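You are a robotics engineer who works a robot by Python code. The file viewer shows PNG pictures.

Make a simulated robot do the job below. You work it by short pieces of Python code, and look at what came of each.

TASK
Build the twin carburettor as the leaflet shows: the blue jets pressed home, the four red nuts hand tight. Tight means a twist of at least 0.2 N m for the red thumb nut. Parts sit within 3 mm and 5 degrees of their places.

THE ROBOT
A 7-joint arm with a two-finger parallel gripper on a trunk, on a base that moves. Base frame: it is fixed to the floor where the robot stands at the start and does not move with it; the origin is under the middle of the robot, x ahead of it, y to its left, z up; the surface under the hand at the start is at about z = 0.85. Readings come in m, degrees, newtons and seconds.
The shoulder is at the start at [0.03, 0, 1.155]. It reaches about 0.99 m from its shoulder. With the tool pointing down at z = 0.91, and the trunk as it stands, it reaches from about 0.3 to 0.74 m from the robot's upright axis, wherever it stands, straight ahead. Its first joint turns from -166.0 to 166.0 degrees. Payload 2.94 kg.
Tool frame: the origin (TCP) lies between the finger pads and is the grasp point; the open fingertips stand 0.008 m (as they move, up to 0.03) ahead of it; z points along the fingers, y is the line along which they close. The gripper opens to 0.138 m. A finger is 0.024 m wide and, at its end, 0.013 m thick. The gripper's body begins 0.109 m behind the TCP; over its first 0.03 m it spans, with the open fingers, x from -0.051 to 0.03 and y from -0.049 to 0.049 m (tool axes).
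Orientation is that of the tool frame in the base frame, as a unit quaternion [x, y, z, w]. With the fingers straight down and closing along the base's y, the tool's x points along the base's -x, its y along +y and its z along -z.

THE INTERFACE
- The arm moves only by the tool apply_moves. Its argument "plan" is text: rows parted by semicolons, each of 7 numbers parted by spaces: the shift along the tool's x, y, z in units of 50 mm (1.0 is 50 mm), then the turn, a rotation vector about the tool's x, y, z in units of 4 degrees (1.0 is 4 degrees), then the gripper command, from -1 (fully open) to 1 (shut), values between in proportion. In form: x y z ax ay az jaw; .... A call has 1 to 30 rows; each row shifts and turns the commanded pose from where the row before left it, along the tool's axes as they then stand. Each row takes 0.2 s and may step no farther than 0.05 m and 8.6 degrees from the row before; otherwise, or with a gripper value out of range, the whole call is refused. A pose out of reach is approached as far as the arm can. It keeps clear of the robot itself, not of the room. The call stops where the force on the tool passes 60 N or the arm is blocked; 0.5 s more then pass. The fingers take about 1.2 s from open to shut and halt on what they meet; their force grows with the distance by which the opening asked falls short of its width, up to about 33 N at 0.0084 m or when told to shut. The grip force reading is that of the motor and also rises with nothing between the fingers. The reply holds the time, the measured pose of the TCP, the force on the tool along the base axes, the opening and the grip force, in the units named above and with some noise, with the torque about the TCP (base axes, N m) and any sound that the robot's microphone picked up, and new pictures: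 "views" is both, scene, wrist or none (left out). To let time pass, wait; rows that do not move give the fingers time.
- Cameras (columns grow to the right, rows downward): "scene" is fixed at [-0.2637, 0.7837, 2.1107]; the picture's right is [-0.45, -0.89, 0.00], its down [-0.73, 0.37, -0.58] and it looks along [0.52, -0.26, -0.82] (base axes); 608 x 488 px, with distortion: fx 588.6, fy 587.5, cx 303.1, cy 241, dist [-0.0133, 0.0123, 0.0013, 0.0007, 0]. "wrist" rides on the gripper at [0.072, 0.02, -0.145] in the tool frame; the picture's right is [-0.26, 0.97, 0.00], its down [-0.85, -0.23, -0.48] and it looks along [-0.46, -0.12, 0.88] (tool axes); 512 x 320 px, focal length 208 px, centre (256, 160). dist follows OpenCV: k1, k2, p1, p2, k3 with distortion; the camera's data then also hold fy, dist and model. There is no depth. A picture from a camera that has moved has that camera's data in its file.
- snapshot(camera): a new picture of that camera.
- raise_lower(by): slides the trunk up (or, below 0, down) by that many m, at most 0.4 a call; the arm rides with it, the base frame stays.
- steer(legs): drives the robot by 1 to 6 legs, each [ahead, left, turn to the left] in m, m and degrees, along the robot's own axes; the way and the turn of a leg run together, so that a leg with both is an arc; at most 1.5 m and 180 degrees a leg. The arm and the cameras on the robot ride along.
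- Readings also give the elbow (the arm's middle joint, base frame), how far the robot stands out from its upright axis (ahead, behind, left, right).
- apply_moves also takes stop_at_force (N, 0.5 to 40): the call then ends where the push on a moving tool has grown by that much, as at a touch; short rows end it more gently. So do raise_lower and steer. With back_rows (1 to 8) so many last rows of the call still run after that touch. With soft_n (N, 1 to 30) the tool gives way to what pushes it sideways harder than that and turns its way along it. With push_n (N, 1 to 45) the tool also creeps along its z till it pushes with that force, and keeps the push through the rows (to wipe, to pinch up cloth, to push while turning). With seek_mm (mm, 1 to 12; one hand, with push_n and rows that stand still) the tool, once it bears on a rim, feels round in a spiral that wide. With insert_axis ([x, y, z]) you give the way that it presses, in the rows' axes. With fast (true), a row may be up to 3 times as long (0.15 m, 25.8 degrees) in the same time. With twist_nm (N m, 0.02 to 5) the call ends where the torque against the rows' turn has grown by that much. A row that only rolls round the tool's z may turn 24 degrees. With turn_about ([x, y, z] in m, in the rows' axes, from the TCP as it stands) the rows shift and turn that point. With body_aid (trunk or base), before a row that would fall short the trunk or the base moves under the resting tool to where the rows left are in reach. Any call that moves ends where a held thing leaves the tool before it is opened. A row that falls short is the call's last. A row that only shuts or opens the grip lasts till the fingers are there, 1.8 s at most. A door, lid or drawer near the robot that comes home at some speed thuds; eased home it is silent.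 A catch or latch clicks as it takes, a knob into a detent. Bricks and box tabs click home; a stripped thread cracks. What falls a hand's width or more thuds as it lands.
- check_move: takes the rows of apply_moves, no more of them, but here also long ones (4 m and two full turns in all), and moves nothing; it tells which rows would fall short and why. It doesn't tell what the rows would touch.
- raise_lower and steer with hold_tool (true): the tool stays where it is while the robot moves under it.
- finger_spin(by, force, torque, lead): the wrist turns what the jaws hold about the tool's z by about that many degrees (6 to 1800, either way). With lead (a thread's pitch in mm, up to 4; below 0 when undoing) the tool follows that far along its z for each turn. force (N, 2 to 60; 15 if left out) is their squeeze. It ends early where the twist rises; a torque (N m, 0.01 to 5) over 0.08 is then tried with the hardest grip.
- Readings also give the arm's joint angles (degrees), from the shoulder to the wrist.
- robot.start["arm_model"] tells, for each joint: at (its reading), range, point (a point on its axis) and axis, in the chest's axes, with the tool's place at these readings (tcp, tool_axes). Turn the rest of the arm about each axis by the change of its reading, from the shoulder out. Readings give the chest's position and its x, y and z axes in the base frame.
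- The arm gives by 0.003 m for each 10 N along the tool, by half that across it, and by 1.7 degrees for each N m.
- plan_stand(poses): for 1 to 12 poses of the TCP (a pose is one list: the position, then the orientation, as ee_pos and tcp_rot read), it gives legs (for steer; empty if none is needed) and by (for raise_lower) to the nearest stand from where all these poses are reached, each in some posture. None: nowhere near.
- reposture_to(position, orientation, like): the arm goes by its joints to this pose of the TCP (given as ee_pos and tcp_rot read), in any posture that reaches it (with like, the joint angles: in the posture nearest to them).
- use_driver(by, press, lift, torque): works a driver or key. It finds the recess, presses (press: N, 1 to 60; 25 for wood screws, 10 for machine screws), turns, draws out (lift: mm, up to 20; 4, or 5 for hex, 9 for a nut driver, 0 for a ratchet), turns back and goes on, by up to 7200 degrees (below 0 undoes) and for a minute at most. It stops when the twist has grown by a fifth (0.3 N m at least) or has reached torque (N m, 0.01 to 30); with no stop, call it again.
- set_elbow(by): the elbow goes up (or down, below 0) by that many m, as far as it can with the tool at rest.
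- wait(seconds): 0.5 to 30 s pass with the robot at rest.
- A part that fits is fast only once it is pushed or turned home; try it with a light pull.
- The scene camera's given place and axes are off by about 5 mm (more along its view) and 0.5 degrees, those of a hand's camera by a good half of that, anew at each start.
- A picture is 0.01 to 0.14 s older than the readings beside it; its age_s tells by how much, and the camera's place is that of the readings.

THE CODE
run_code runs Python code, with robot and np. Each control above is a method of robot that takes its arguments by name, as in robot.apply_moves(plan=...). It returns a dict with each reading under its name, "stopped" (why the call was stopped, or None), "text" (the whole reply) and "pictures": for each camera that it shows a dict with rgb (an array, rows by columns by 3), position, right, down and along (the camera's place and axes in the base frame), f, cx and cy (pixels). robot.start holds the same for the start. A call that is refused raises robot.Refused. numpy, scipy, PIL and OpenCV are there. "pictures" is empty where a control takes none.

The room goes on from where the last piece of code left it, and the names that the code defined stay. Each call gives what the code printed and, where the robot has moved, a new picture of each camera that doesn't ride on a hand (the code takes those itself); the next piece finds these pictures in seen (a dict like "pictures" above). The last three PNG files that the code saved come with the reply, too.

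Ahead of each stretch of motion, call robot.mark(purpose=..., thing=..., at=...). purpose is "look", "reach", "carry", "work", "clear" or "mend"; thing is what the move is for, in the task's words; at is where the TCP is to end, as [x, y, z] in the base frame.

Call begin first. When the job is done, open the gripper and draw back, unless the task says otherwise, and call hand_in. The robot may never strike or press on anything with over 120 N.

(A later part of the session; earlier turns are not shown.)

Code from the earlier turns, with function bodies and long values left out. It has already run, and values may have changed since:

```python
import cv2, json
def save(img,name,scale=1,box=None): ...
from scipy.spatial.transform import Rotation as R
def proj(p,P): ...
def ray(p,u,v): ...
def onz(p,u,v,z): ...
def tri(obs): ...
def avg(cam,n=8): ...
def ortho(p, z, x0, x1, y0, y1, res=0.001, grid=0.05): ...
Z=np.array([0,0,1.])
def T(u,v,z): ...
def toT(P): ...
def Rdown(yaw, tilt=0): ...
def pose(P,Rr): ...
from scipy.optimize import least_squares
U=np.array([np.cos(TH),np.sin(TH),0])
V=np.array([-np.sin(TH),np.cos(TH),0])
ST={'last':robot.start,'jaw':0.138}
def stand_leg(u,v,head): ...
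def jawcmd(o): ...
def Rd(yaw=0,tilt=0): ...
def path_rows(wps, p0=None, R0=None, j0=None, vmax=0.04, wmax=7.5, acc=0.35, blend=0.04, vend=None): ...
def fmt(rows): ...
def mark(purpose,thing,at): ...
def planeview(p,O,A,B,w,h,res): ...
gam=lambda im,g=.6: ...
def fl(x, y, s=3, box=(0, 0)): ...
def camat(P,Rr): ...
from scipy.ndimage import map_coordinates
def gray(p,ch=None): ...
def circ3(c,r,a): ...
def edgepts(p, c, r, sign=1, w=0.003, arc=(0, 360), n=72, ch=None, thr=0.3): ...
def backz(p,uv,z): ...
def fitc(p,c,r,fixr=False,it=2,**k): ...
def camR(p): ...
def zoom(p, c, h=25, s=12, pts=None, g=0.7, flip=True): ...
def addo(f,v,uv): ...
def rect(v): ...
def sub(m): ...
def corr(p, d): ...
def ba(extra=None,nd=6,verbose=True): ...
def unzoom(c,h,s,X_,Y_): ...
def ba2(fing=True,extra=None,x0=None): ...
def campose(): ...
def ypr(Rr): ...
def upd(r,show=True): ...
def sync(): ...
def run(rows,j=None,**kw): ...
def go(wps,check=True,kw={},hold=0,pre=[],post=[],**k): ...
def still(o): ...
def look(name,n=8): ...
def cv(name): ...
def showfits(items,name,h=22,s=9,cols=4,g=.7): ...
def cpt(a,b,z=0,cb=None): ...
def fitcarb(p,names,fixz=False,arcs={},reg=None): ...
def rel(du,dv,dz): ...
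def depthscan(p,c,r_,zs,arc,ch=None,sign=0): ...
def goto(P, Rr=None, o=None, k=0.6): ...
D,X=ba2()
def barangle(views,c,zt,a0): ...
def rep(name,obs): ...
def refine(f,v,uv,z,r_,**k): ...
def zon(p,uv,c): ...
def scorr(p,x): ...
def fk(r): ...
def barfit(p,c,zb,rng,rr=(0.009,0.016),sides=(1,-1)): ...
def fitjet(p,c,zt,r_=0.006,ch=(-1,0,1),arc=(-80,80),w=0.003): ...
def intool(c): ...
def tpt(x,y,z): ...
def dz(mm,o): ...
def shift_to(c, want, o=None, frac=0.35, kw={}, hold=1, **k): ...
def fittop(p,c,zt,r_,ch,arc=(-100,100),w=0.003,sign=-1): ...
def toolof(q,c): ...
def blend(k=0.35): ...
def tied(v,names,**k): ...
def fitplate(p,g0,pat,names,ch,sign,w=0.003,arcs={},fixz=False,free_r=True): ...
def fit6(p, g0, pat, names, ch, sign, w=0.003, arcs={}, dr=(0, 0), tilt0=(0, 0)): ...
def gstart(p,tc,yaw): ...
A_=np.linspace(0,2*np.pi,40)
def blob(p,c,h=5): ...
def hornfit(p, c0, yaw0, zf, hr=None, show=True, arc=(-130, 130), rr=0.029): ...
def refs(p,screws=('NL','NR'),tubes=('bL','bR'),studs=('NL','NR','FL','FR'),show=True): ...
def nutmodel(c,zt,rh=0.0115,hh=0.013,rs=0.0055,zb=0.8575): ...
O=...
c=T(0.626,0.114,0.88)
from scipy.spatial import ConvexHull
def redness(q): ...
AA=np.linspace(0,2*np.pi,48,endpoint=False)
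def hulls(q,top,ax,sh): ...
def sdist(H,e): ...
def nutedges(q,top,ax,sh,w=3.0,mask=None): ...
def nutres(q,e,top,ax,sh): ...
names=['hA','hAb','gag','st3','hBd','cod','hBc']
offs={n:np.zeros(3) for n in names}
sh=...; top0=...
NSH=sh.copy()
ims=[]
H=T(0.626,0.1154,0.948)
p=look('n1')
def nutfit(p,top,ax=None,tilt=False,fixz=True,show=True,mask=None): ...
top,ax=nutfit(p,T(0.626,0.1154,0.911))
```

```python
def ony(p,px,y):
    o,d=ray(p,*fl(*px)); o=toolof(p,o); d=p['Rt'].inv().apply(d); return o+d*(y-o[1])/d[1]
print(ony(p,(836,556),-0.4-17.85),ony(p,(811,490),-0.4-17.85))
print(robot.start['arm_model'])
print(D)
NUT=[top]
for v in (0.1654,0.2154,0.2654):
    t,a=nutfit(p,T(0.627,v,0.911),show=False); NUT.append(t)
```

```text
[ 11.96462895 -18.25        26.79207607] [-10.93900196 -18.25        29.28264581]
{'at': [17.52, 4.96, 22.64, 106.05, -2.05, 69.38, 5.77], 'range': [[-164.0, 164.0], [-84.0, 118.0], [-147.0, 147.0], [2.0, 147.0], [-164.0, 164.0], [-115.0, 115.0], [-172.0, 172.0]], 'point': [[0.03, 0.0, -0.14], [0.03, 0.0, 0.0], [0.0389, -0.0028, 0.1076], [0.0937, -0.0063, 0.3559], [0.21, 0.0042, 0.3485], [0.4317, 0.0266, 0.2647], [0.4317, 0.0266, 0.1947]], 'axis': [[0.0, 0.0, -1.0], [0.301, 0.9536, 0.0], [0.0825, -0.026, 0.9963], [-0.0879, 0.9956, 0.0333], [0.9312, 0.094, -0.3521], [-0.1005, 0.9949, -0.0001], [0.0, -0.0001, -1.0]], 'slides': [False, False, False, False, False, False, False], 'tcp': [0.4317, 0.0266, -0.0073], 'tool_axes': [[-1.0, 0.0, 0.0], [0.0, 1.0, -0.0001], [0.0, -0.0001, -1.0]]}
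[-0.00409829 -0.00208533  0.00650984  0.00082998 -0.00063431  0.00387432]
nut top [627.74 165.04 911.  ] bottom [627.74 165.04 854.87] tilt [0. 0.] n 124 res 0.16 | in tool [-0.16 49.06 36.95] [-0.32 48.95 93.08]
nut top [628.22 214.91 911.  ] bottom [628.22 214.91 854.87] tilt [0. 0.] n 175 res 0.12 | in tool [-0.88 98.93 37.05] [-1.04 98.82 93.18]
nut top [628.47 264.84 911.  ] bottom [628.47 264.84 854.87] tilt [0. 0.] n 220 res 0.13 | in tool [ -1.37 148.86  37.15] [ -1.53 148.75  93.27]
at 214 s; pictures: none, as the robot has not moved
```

```python
d=ST['R'].apply((intool(top)-np.array([0.3,-0.4,15.5]))/1000)
r=go([(ST['pc']+np.r_[d[:2],d[2]*0.3],R.from_rotvec(0.6*(Rd(0)*ST['R'].inv()).as_rotvec())*ST['Rc'],0.034),(ST['pc']+d,None,0.032)],blend=0.003,hold=0,post=[still(0.016)])
p=look('n1b'); save(p['rgb'][::-1,::-1],'w.png',3)
top,ax=nutfit(p,top,tilt=True)
```

```text
t 215.5 uvz [625.1 117.  927. ] ypr [-0.06  0.09 -0.02] F [-0.4, 0.0, 0.7] Tq [-0.01, -0.01, 0.0] open 0.0247 ff 29.2 stop None
   rows 3 meas-cmd mm [-0.7  2.1  0.4] deg [0.05 0.18 0.11] J [5.5, 39.1, 28.9, 100.7, -24.9, 46.7, 35.4]
nut top [625.81 116.92 911.  ] bottom [625.48 116.4  854.87] tilt [0.34 0.53] n 155 res 0.17 | in tool [-0.72 -0.1  16.  ] [-0.47 -0.6  72.12]
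at 216 s; pictures: scene, w.png, a.png
```

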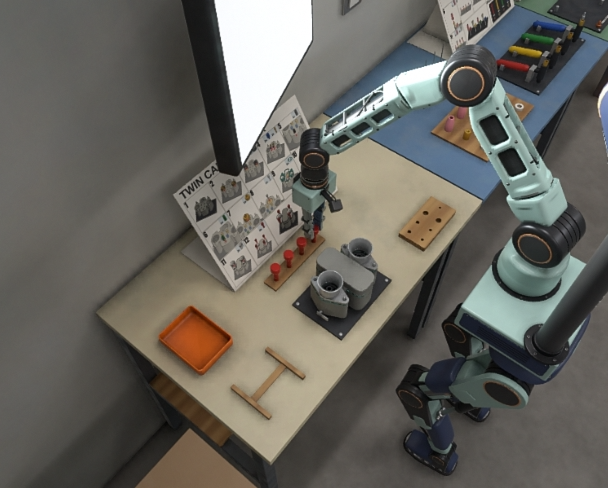

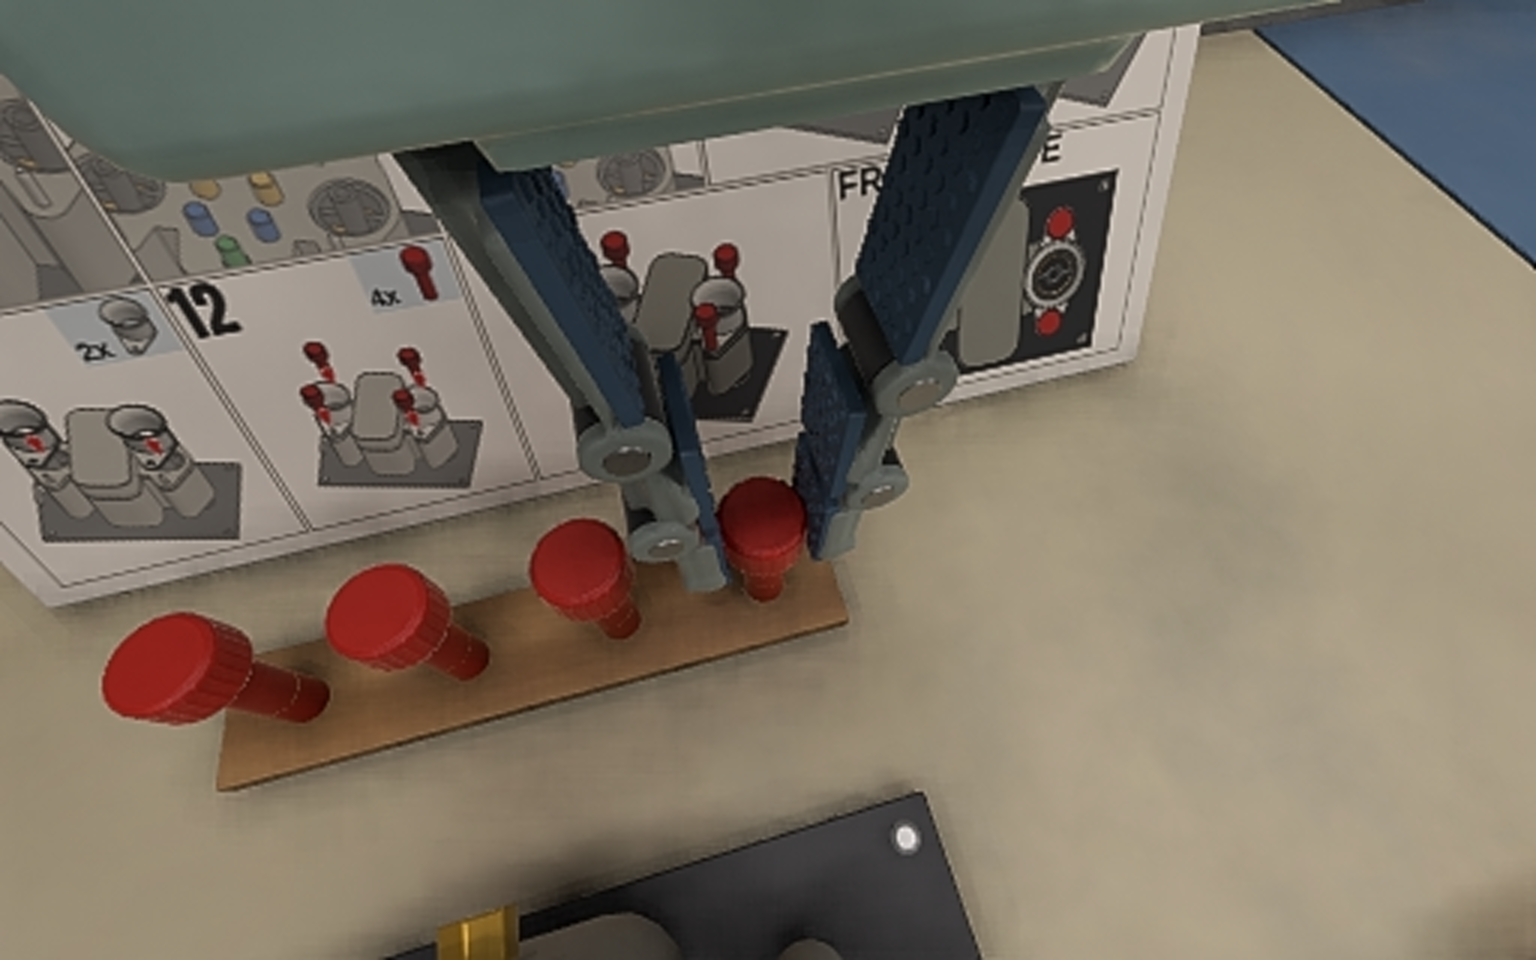

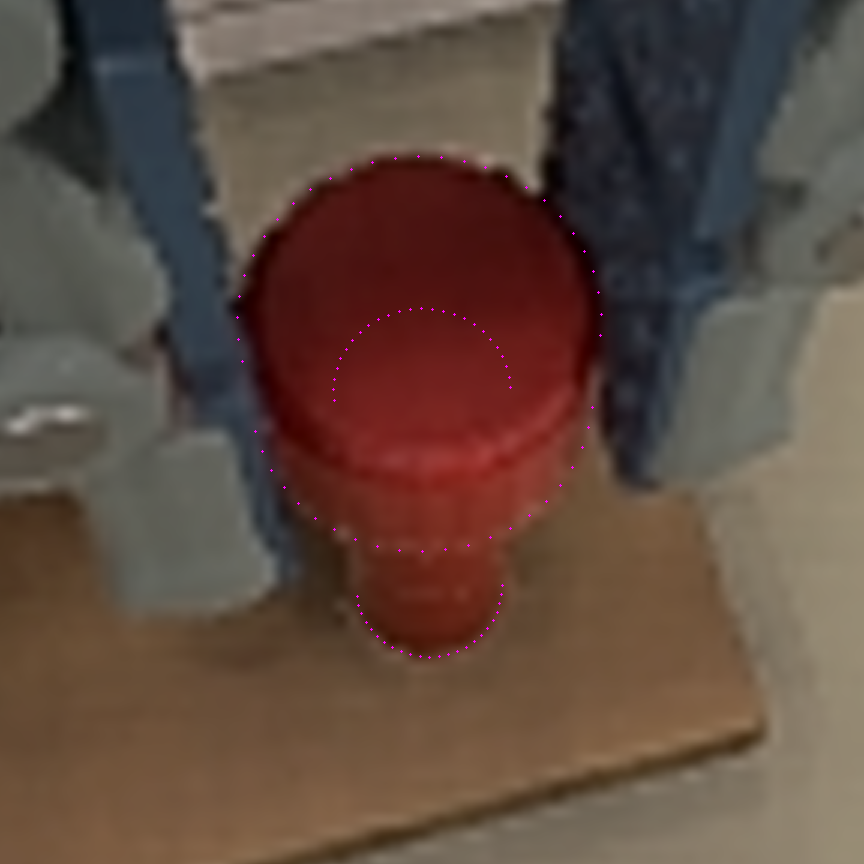

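```python
NIN=(toolof(p,top),toolof(p,top-NSH[3]*ax))
S=cpt(-0.042,-0.058,0.021); H=S+[0,0,0.018+0.072]-0.0005*U+0.0006*V
mark('carry','red nut',S+[0,0,0.070])
r=go([(rel(0,0,55),None,None),(T(0.540,0.125,1.062),None,None),(np.r_[H[:2],1.064],None,None),(H,)],blend=0.018,hold=3,acc=0.3)
p=look('n1c'); save(p['rgb'][::-1,::-1],'w.png',3)
o=refs(p,tubes=('bR',),studs=('NL','NR'))
top,ax=nutfit(p,tpt(*NIN[0]),tilt=True)
print('stud',toT(S)*1000)
```

```text
t 218.2 uvz [ 432.9  134.  1042.5] ypr [-0.05  0.05 -0.09] F [0.38, 0.13, -0.65] Tq [0.01, 0.01, -0.03] open 0.0247 ff 29.0 stop None
   rows 13 meas-cmd mm [-0.5  0.1  0.2] deg [-0.03  0.15  0.12] J [10.6, 1.9, 39.6, 129.0, -1.7, 49.6, 30.1]
screw NL [-0.52  0.91] 0.0037 0.12
screw NR [-0.37 -0.03] 0.0033 0.09
tube bR [-0.07  0.  ] 0.0049 0.38
nut top [ 433.92  133.93 1026.47] bottom [433.39 133.3  970.35] tilt [0.54 0.64] n 107 res 0.45 | in tool [-1.   -0.06 16.  ] [-0.52 -0.6  72.12]
stud [433.92633069 133.27243164 952.3       ]
at 218 s; pictures: scene, w.png, b.png, a.png
```

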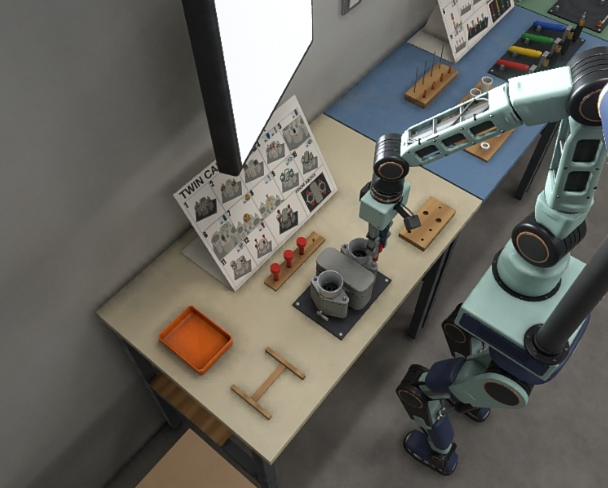

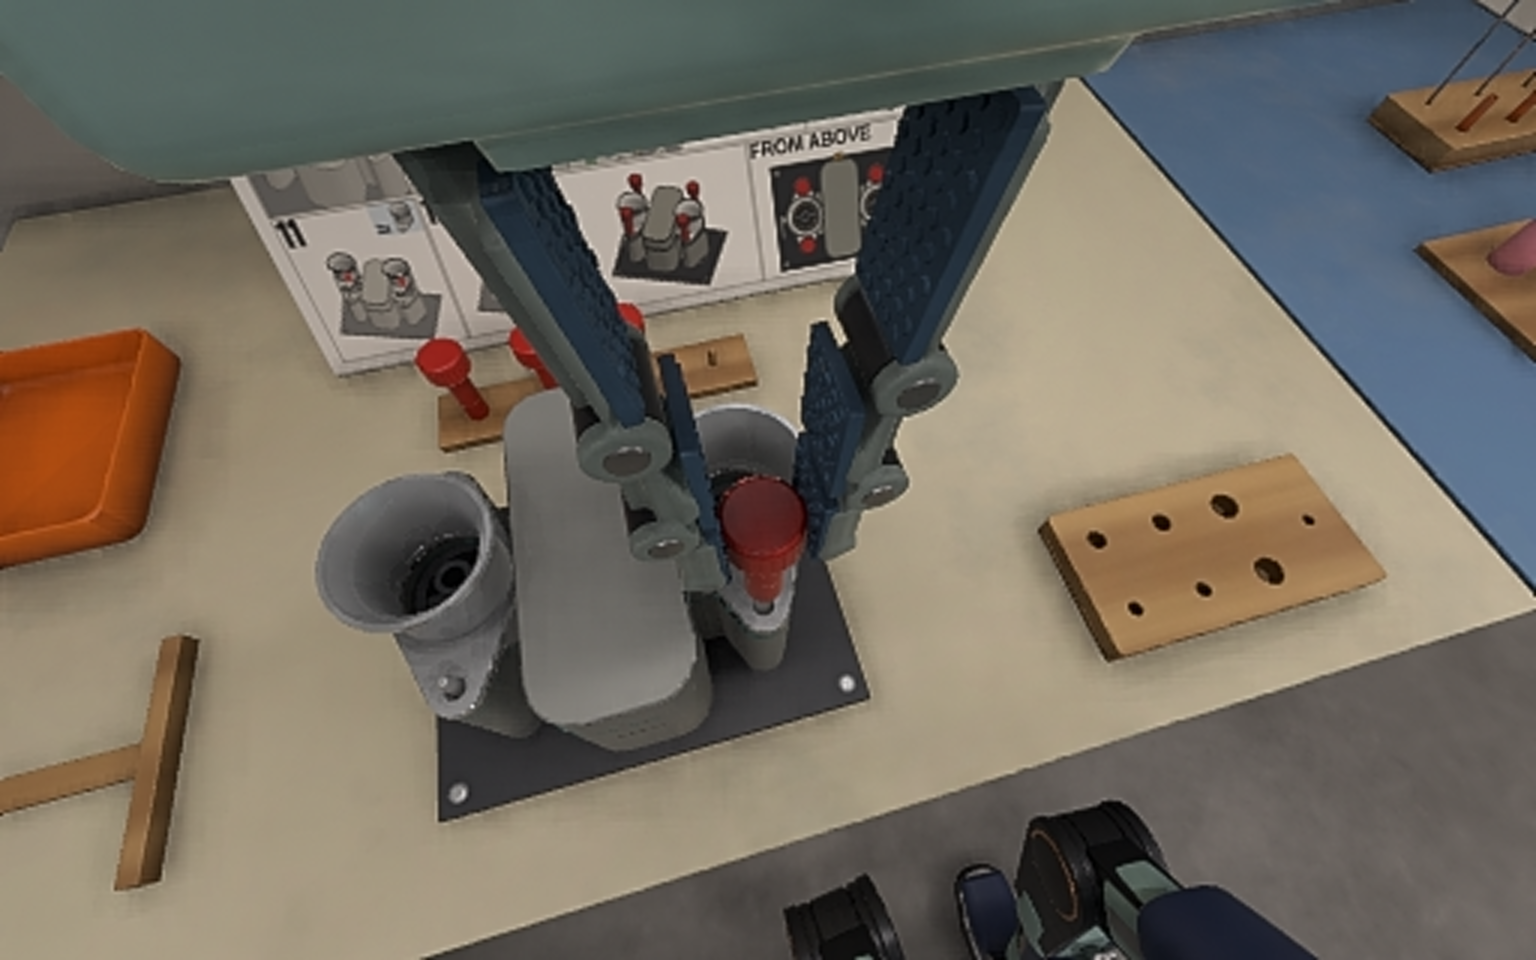

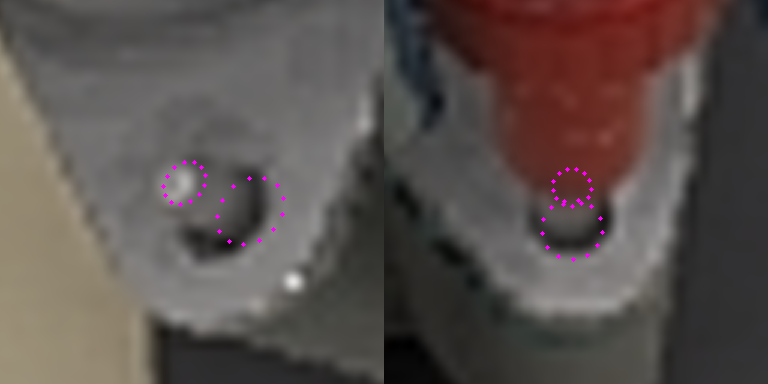

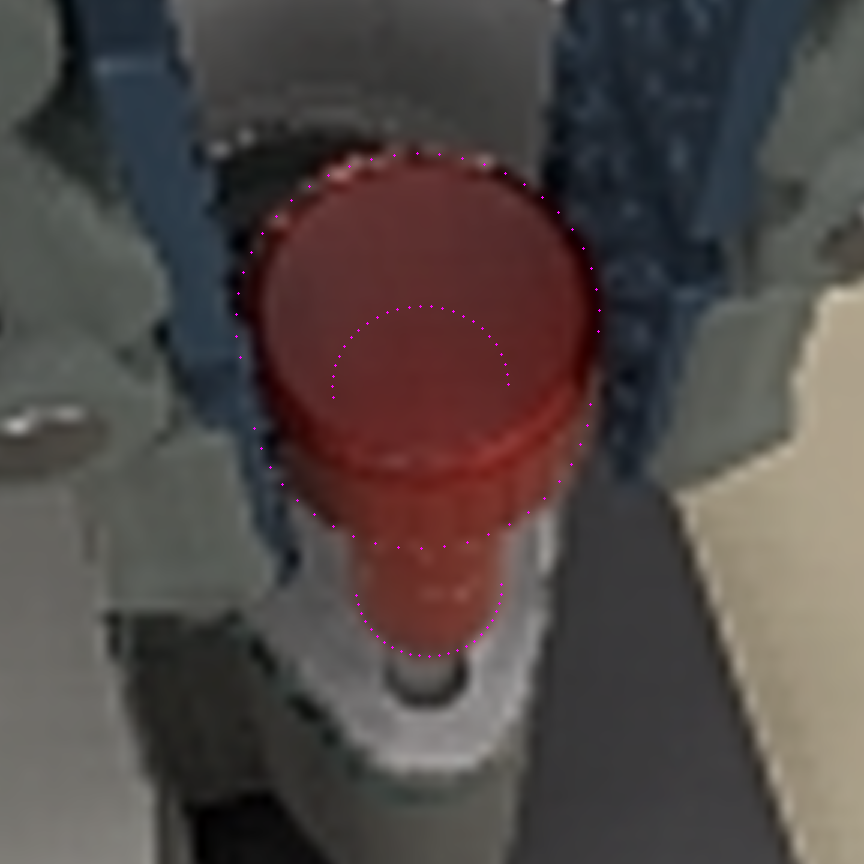

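```python
def lower(du,dv,fast,slow,o,step=1.0,f=3):
    rows,j=path_rows([(rel(du,dv,-fast*0.3),None,None),(rel(du,dv,-fast),None,None)],p0=ST['pc'],R0=ST['Rc'],vmax=0.005,acc=0.6,vend=0.5,blend=0.001)
    rows+= [dz(-step,j)]*int(round(slow/step))+[still(j)]*2
    return run(rows,stop_at_force=f)
r=lower(0.3,0.3,17,10,0.016)
p=look('n1d'); save(p['rgb'][::-1,::-1],'w.png',3)
top,ax=nutfit(p,tpt(*NIN[0]),tilt=True)
```

```text
t 221.4 uvz [ 434.9  133.1 1018.4] ypr [-0.13 -0.09 -0.05] F [2.4, -1.5, -0.2] Tq [-0.03, -0.06, -0.02] open 0.0247 ff 28.9 stop stopped in row 13: the force on the tool changed by as much as was asked; the commanded pose now lies on the row's line, as far along as the tool got
   > stopped in row 13: the force on the tool changed by as much as was asked; the commanded pose now lies on the row's line, as far along as the tool got
   rows 17 meas-cmd mm [ 1.2 -1.1  3.1] deg [0.02 0.01 0.03] J [9.5, 5.2, 39.4, 130.7, -4.9, 45.3, 33.3]
nut top [ 436.34  132.94 1002.44] bottom [435.4  132.56 946.32] tilt [0.96 0.39] n 107 res 0.51 | in tool [-1.41 -0.1  16.  ] [-0.38 -0.44 72.12]
at 221 s; pictures: scene, w.png, a.png
```

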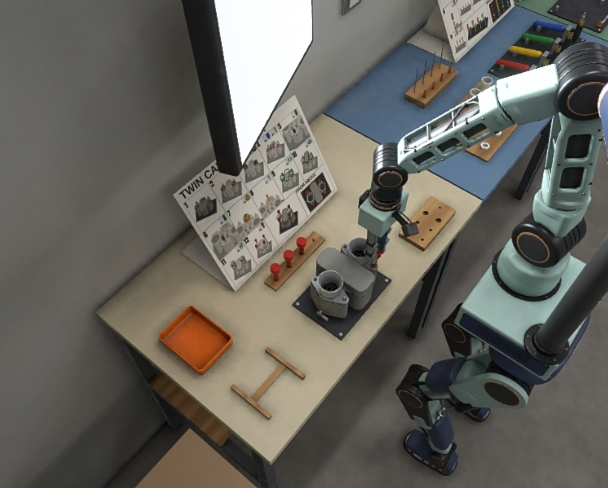

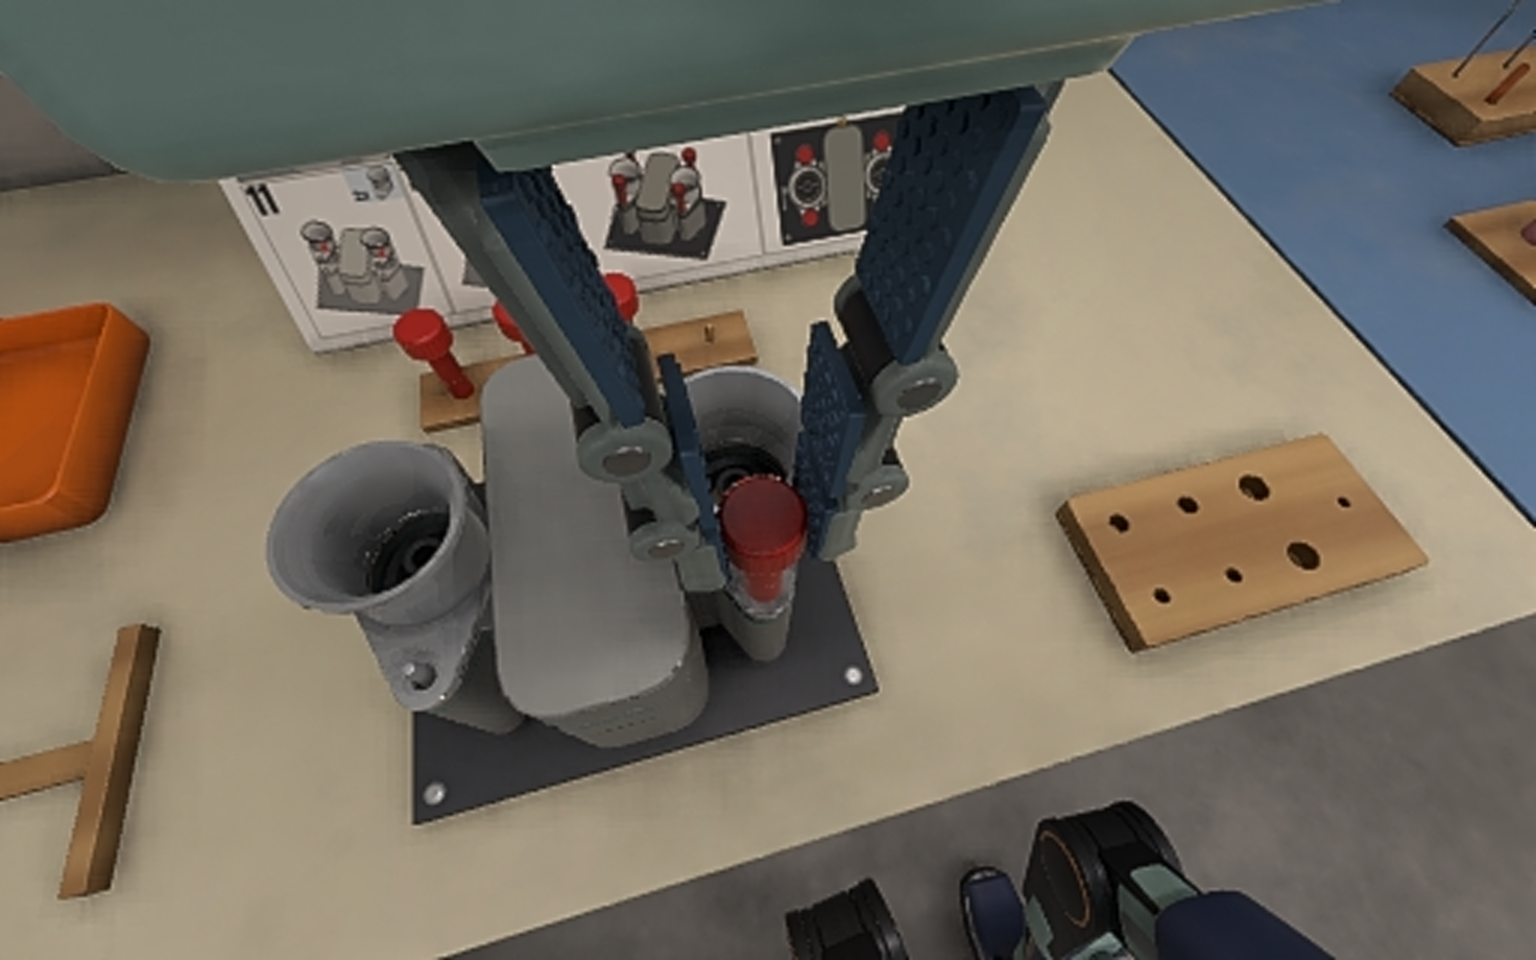

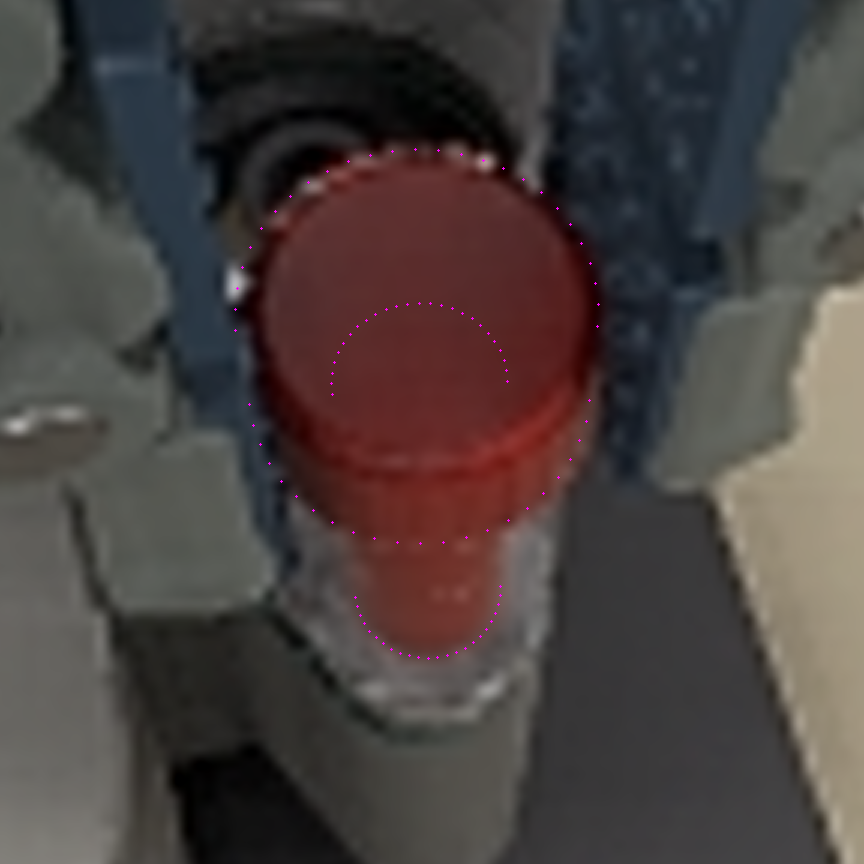

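```python
mark('work','red nut',ST['p']-[0,0,0.004])
r=robot.finger_spin(by=720,force=15,torque=0.3,lead=1.0); upd(r); sync(); ST['jaw']=r['opening']; print(r['joint angles'])
p=look('n1e'); save(p['rgb'][::-1,::-1],'w.png',3)
top,ax=nutfit(p,S+[0,0,0.048])
```

```text
t 266.1 uvz [ 432.5  132.8 1015.8] ypr [-0.17 -0.22 -0.62] F [0.03, -0.15, -0.03] Tq [0.01, -0.02, -0.01] open 0.0372 ff 0.0 stop None
   > fingers rolled: 720.0
   > strokes: 6
[-8.5, 4.7, 21.1, 130.9, -3.3, 44.9, 32.0]
nut top [ 434.35  132.13 1000.3 ] bottom [434.35 132.13 944.18] tilt [0. 0.] n 137 res 0.4 | in tool [-1.81 -0.52 15.52] [-1.59  0.09 71.64]
at 266 s; pictures: scene, w.png, a.png
```

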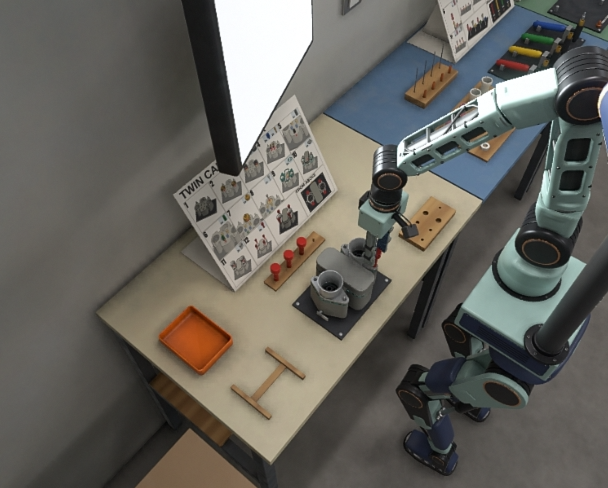

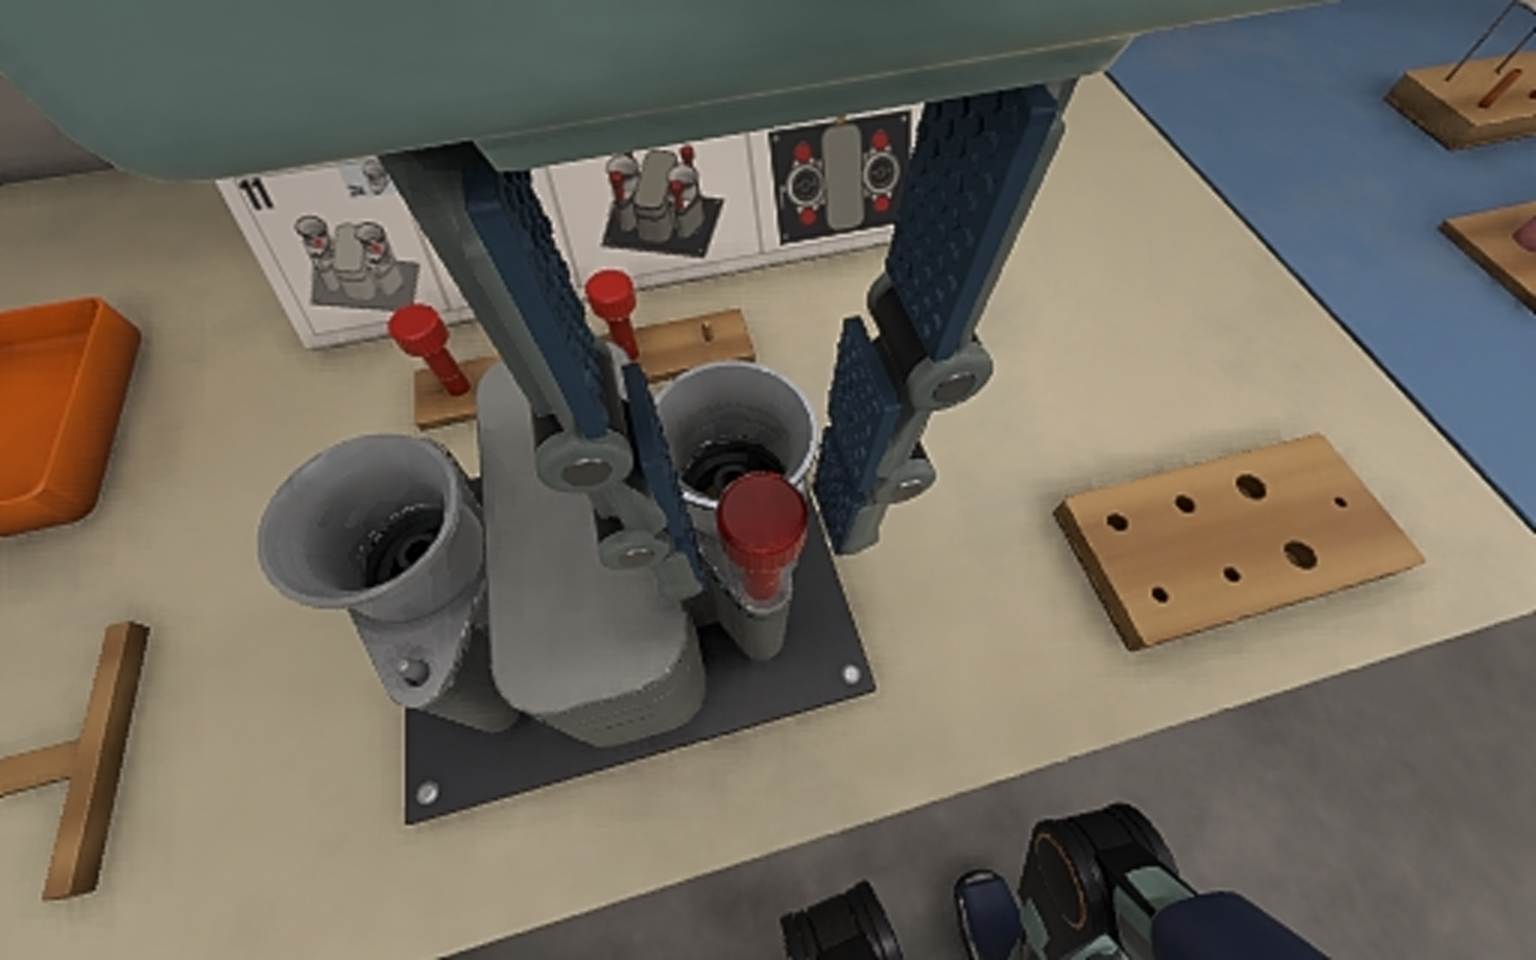

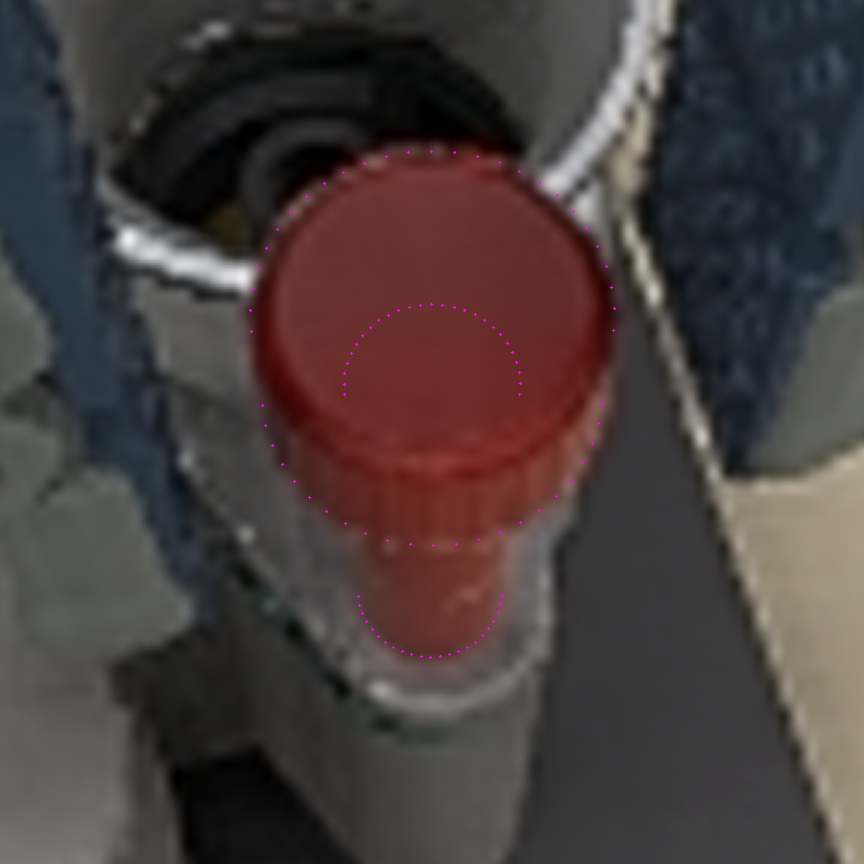

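```python
r=robot.finger_spin(by=1080,force=15,torque=0.3,lead=1.0); upd(r); sync(); ST['jaw']=r['opening']; print(r['joint angles'])
p=look('n1f'); save(p['rgb'][::-1,::-1],'w.png',3)
top,ax=nutfit(p,S+[0,0,0.046])
```

```text
t 318.6 uvz [ 431.4  134.4 1011.3] ypr [21.68  0.48 -0.51] F [0.23, -0.03, 0.07] Tq [0.03, 0.02, 0.01] open 0.0372 ff 0.0 stop the twist at the wrist rose to the torque asked for
   > fingers rolled: 739.0
   > strokes: 7
   > stopped: the twist at the wrist rose to the torque asked for
[-13.0, 5.2, 16.5, 130.8, -2.8, 44.7, 9.7]
nut top [433.12 134.39 998.3 ] bottom [433.12 134.39 942.17] tilt [0. 0.] n 121 res 0.47 | in tool [-1.7  -0.51 12.97] [-2.170e+00 -1.000e-02  6.909e+01]
at 319 s; pictures: scene, w.png, a.png
```

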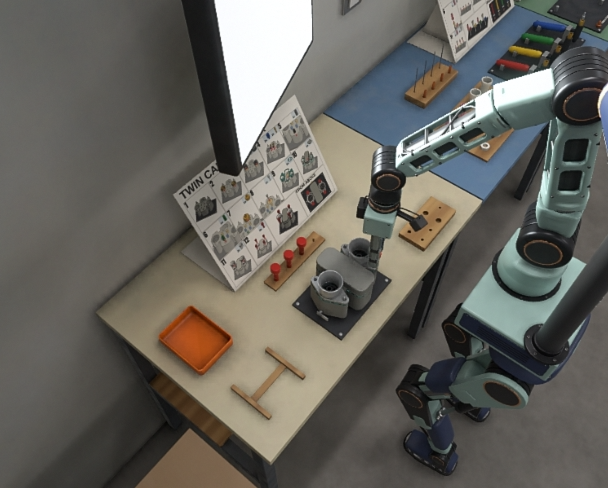

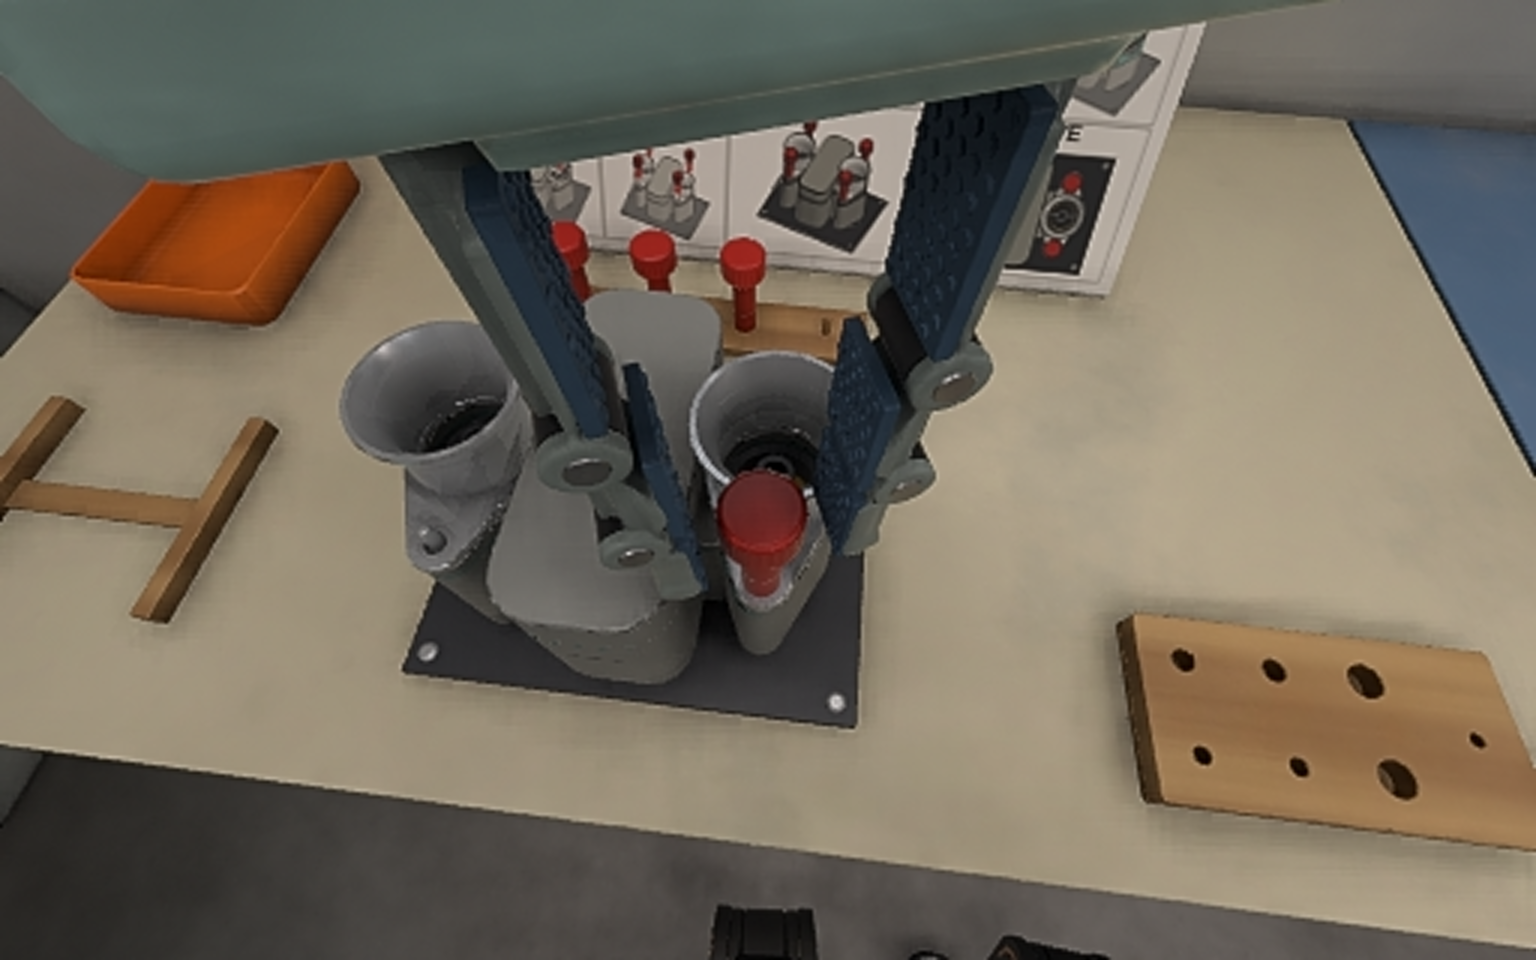

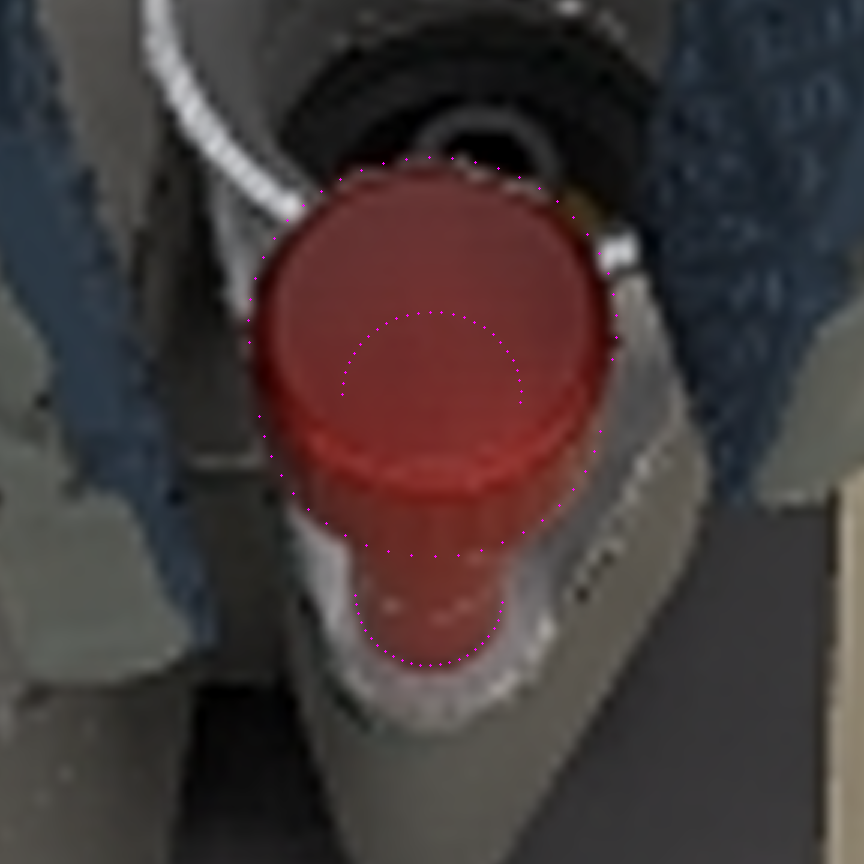

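```python
mark('clear','red nut',ST['p']+[0,0,0.028])
c=T(0.626,0.2654,0.911); H=np.r_[c[:2],0.948]
rows,j=path_rows([(rel(0,0,36),None,0.036),(T(0.590,0.240,1.020),Rd(0),None),(H+[0,0,0.024],None,None),(H,)],p0=ST['pc'],R0=ST['Rc'],blend=0.014)
mark('reach','red nut',np.r_[c[:2],0.9265])
r=go([(rel(0,0,36),None,0.036),(T(0.590,0.240,1.020),Rd(0),None),(H+[0,0,0.024],None,None),(H,)],blend=0.014,hold=2)
p=look('n2'); save(p['rgb'][::-1,::-1],'w.png',3)
top,ax=nutfit(p,c)
```

```text
t 321.1 uvz [625.1 265.5 947.7] ypr [ 0.22  0.07 -0.09] F [0.29, 0.44, -0.08] Tq [0.05, -0.06, 0.0] open 0.036 ff 0.0 stop None
   rows 12 meas-cmd mm [-0.9  0.1 -0.3] deg [-0.1   0.07  0.22] J [-23.3, 42.1, 11.3, 85.2, -9.3, 53.7, 36.8]
nut top [625.34 264.92 911.  ] bottom [625.34 264.92 854.87] tilt [0. 0.] n 135 res 0.21 | in tool [-0.24 -0.49 36.75] [-0.31 -0.4  92.87]
at 321 s; pictures: scene, w.png, a.png
```

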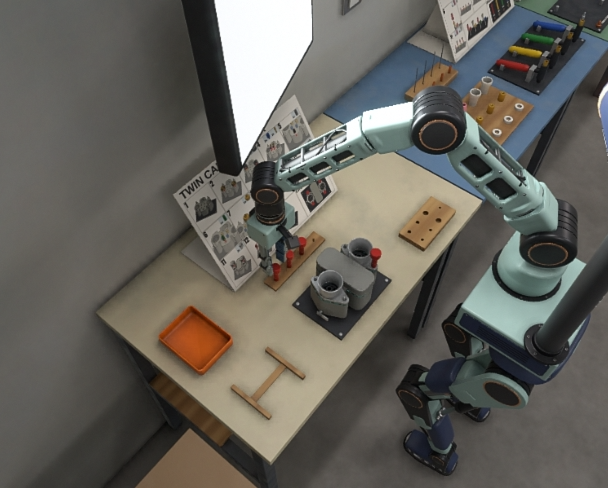

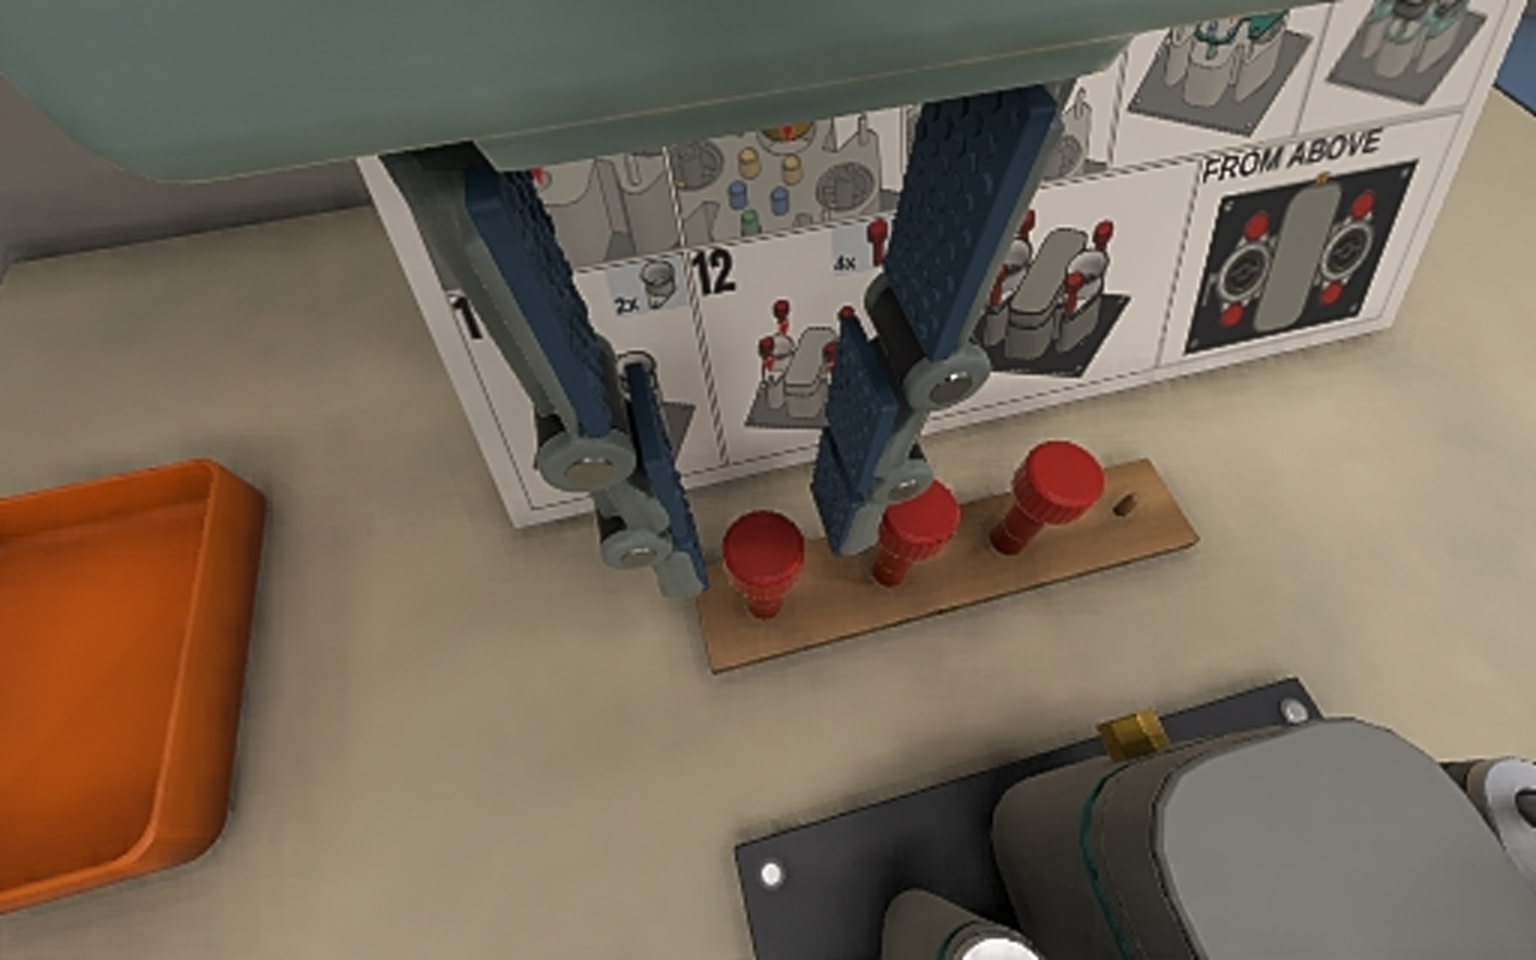

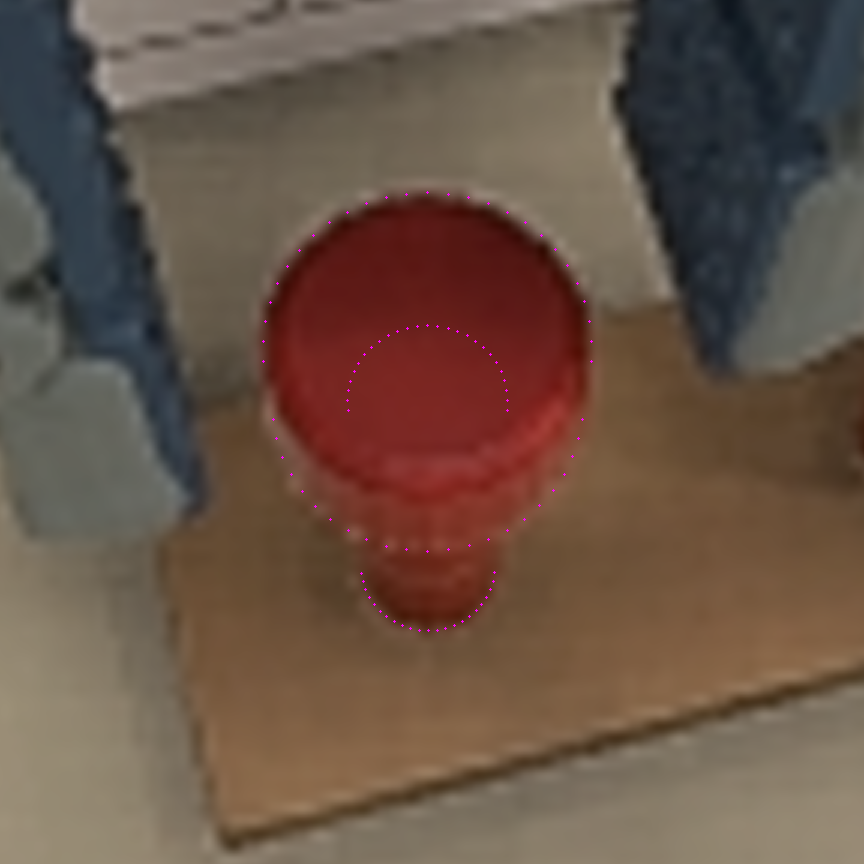

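```python
def gripnut(top,name):
    d=ST['R'].apply((intool(top)-np.array([0.3,-0.4,17.5]))/1000)
    r=go([(ST['pc']+np.r_[d[:2],d[2]*0.3],R.from_rotvec(0.6*(Rd(0)*ST['R'].inv()).as_rotvec())*ST['Rc'],0.034),(ST['pc']+d,None,0.032)],blend=0.003,hold=0,post=[still(0.016)])
    p=look(name); save(p['rgb'][::-1,::-1],'w.png',2)
    top,ax=nutfit(p,top,tilt=True)
    return p,(toolof(p,top),toolof(p,top-NSH[3]*ax))
p,NIN=gripnut(top,'n2b')
```

```text
t 322.9 uvz [627.7 267.  929.5] ypr [-0.15  0.11  0.06] F [-0.4, 0.5, -0.4] Tq [0.04, -0.01, 0.0] open 0.0247 ff 32.4 stop None
   rows 3 meas-cmd mm [1.2 1.7 0.8] deg [ 0.    0.15 -0.02] J [-23.5, 43.9, 10.8, 85.4, -9.4, 51.7, 37.4]
nut top [626.85 266.79 911.  ] bottom [626.76 266.1  854.87] tilt [0.09 0.7 ] n 152 res 0.18 | in tool [ 0.85 -0.19 18.55] [ 0.83 -0.94 74.67]
at 323 s; pictures: scene, w.png, a.png
```

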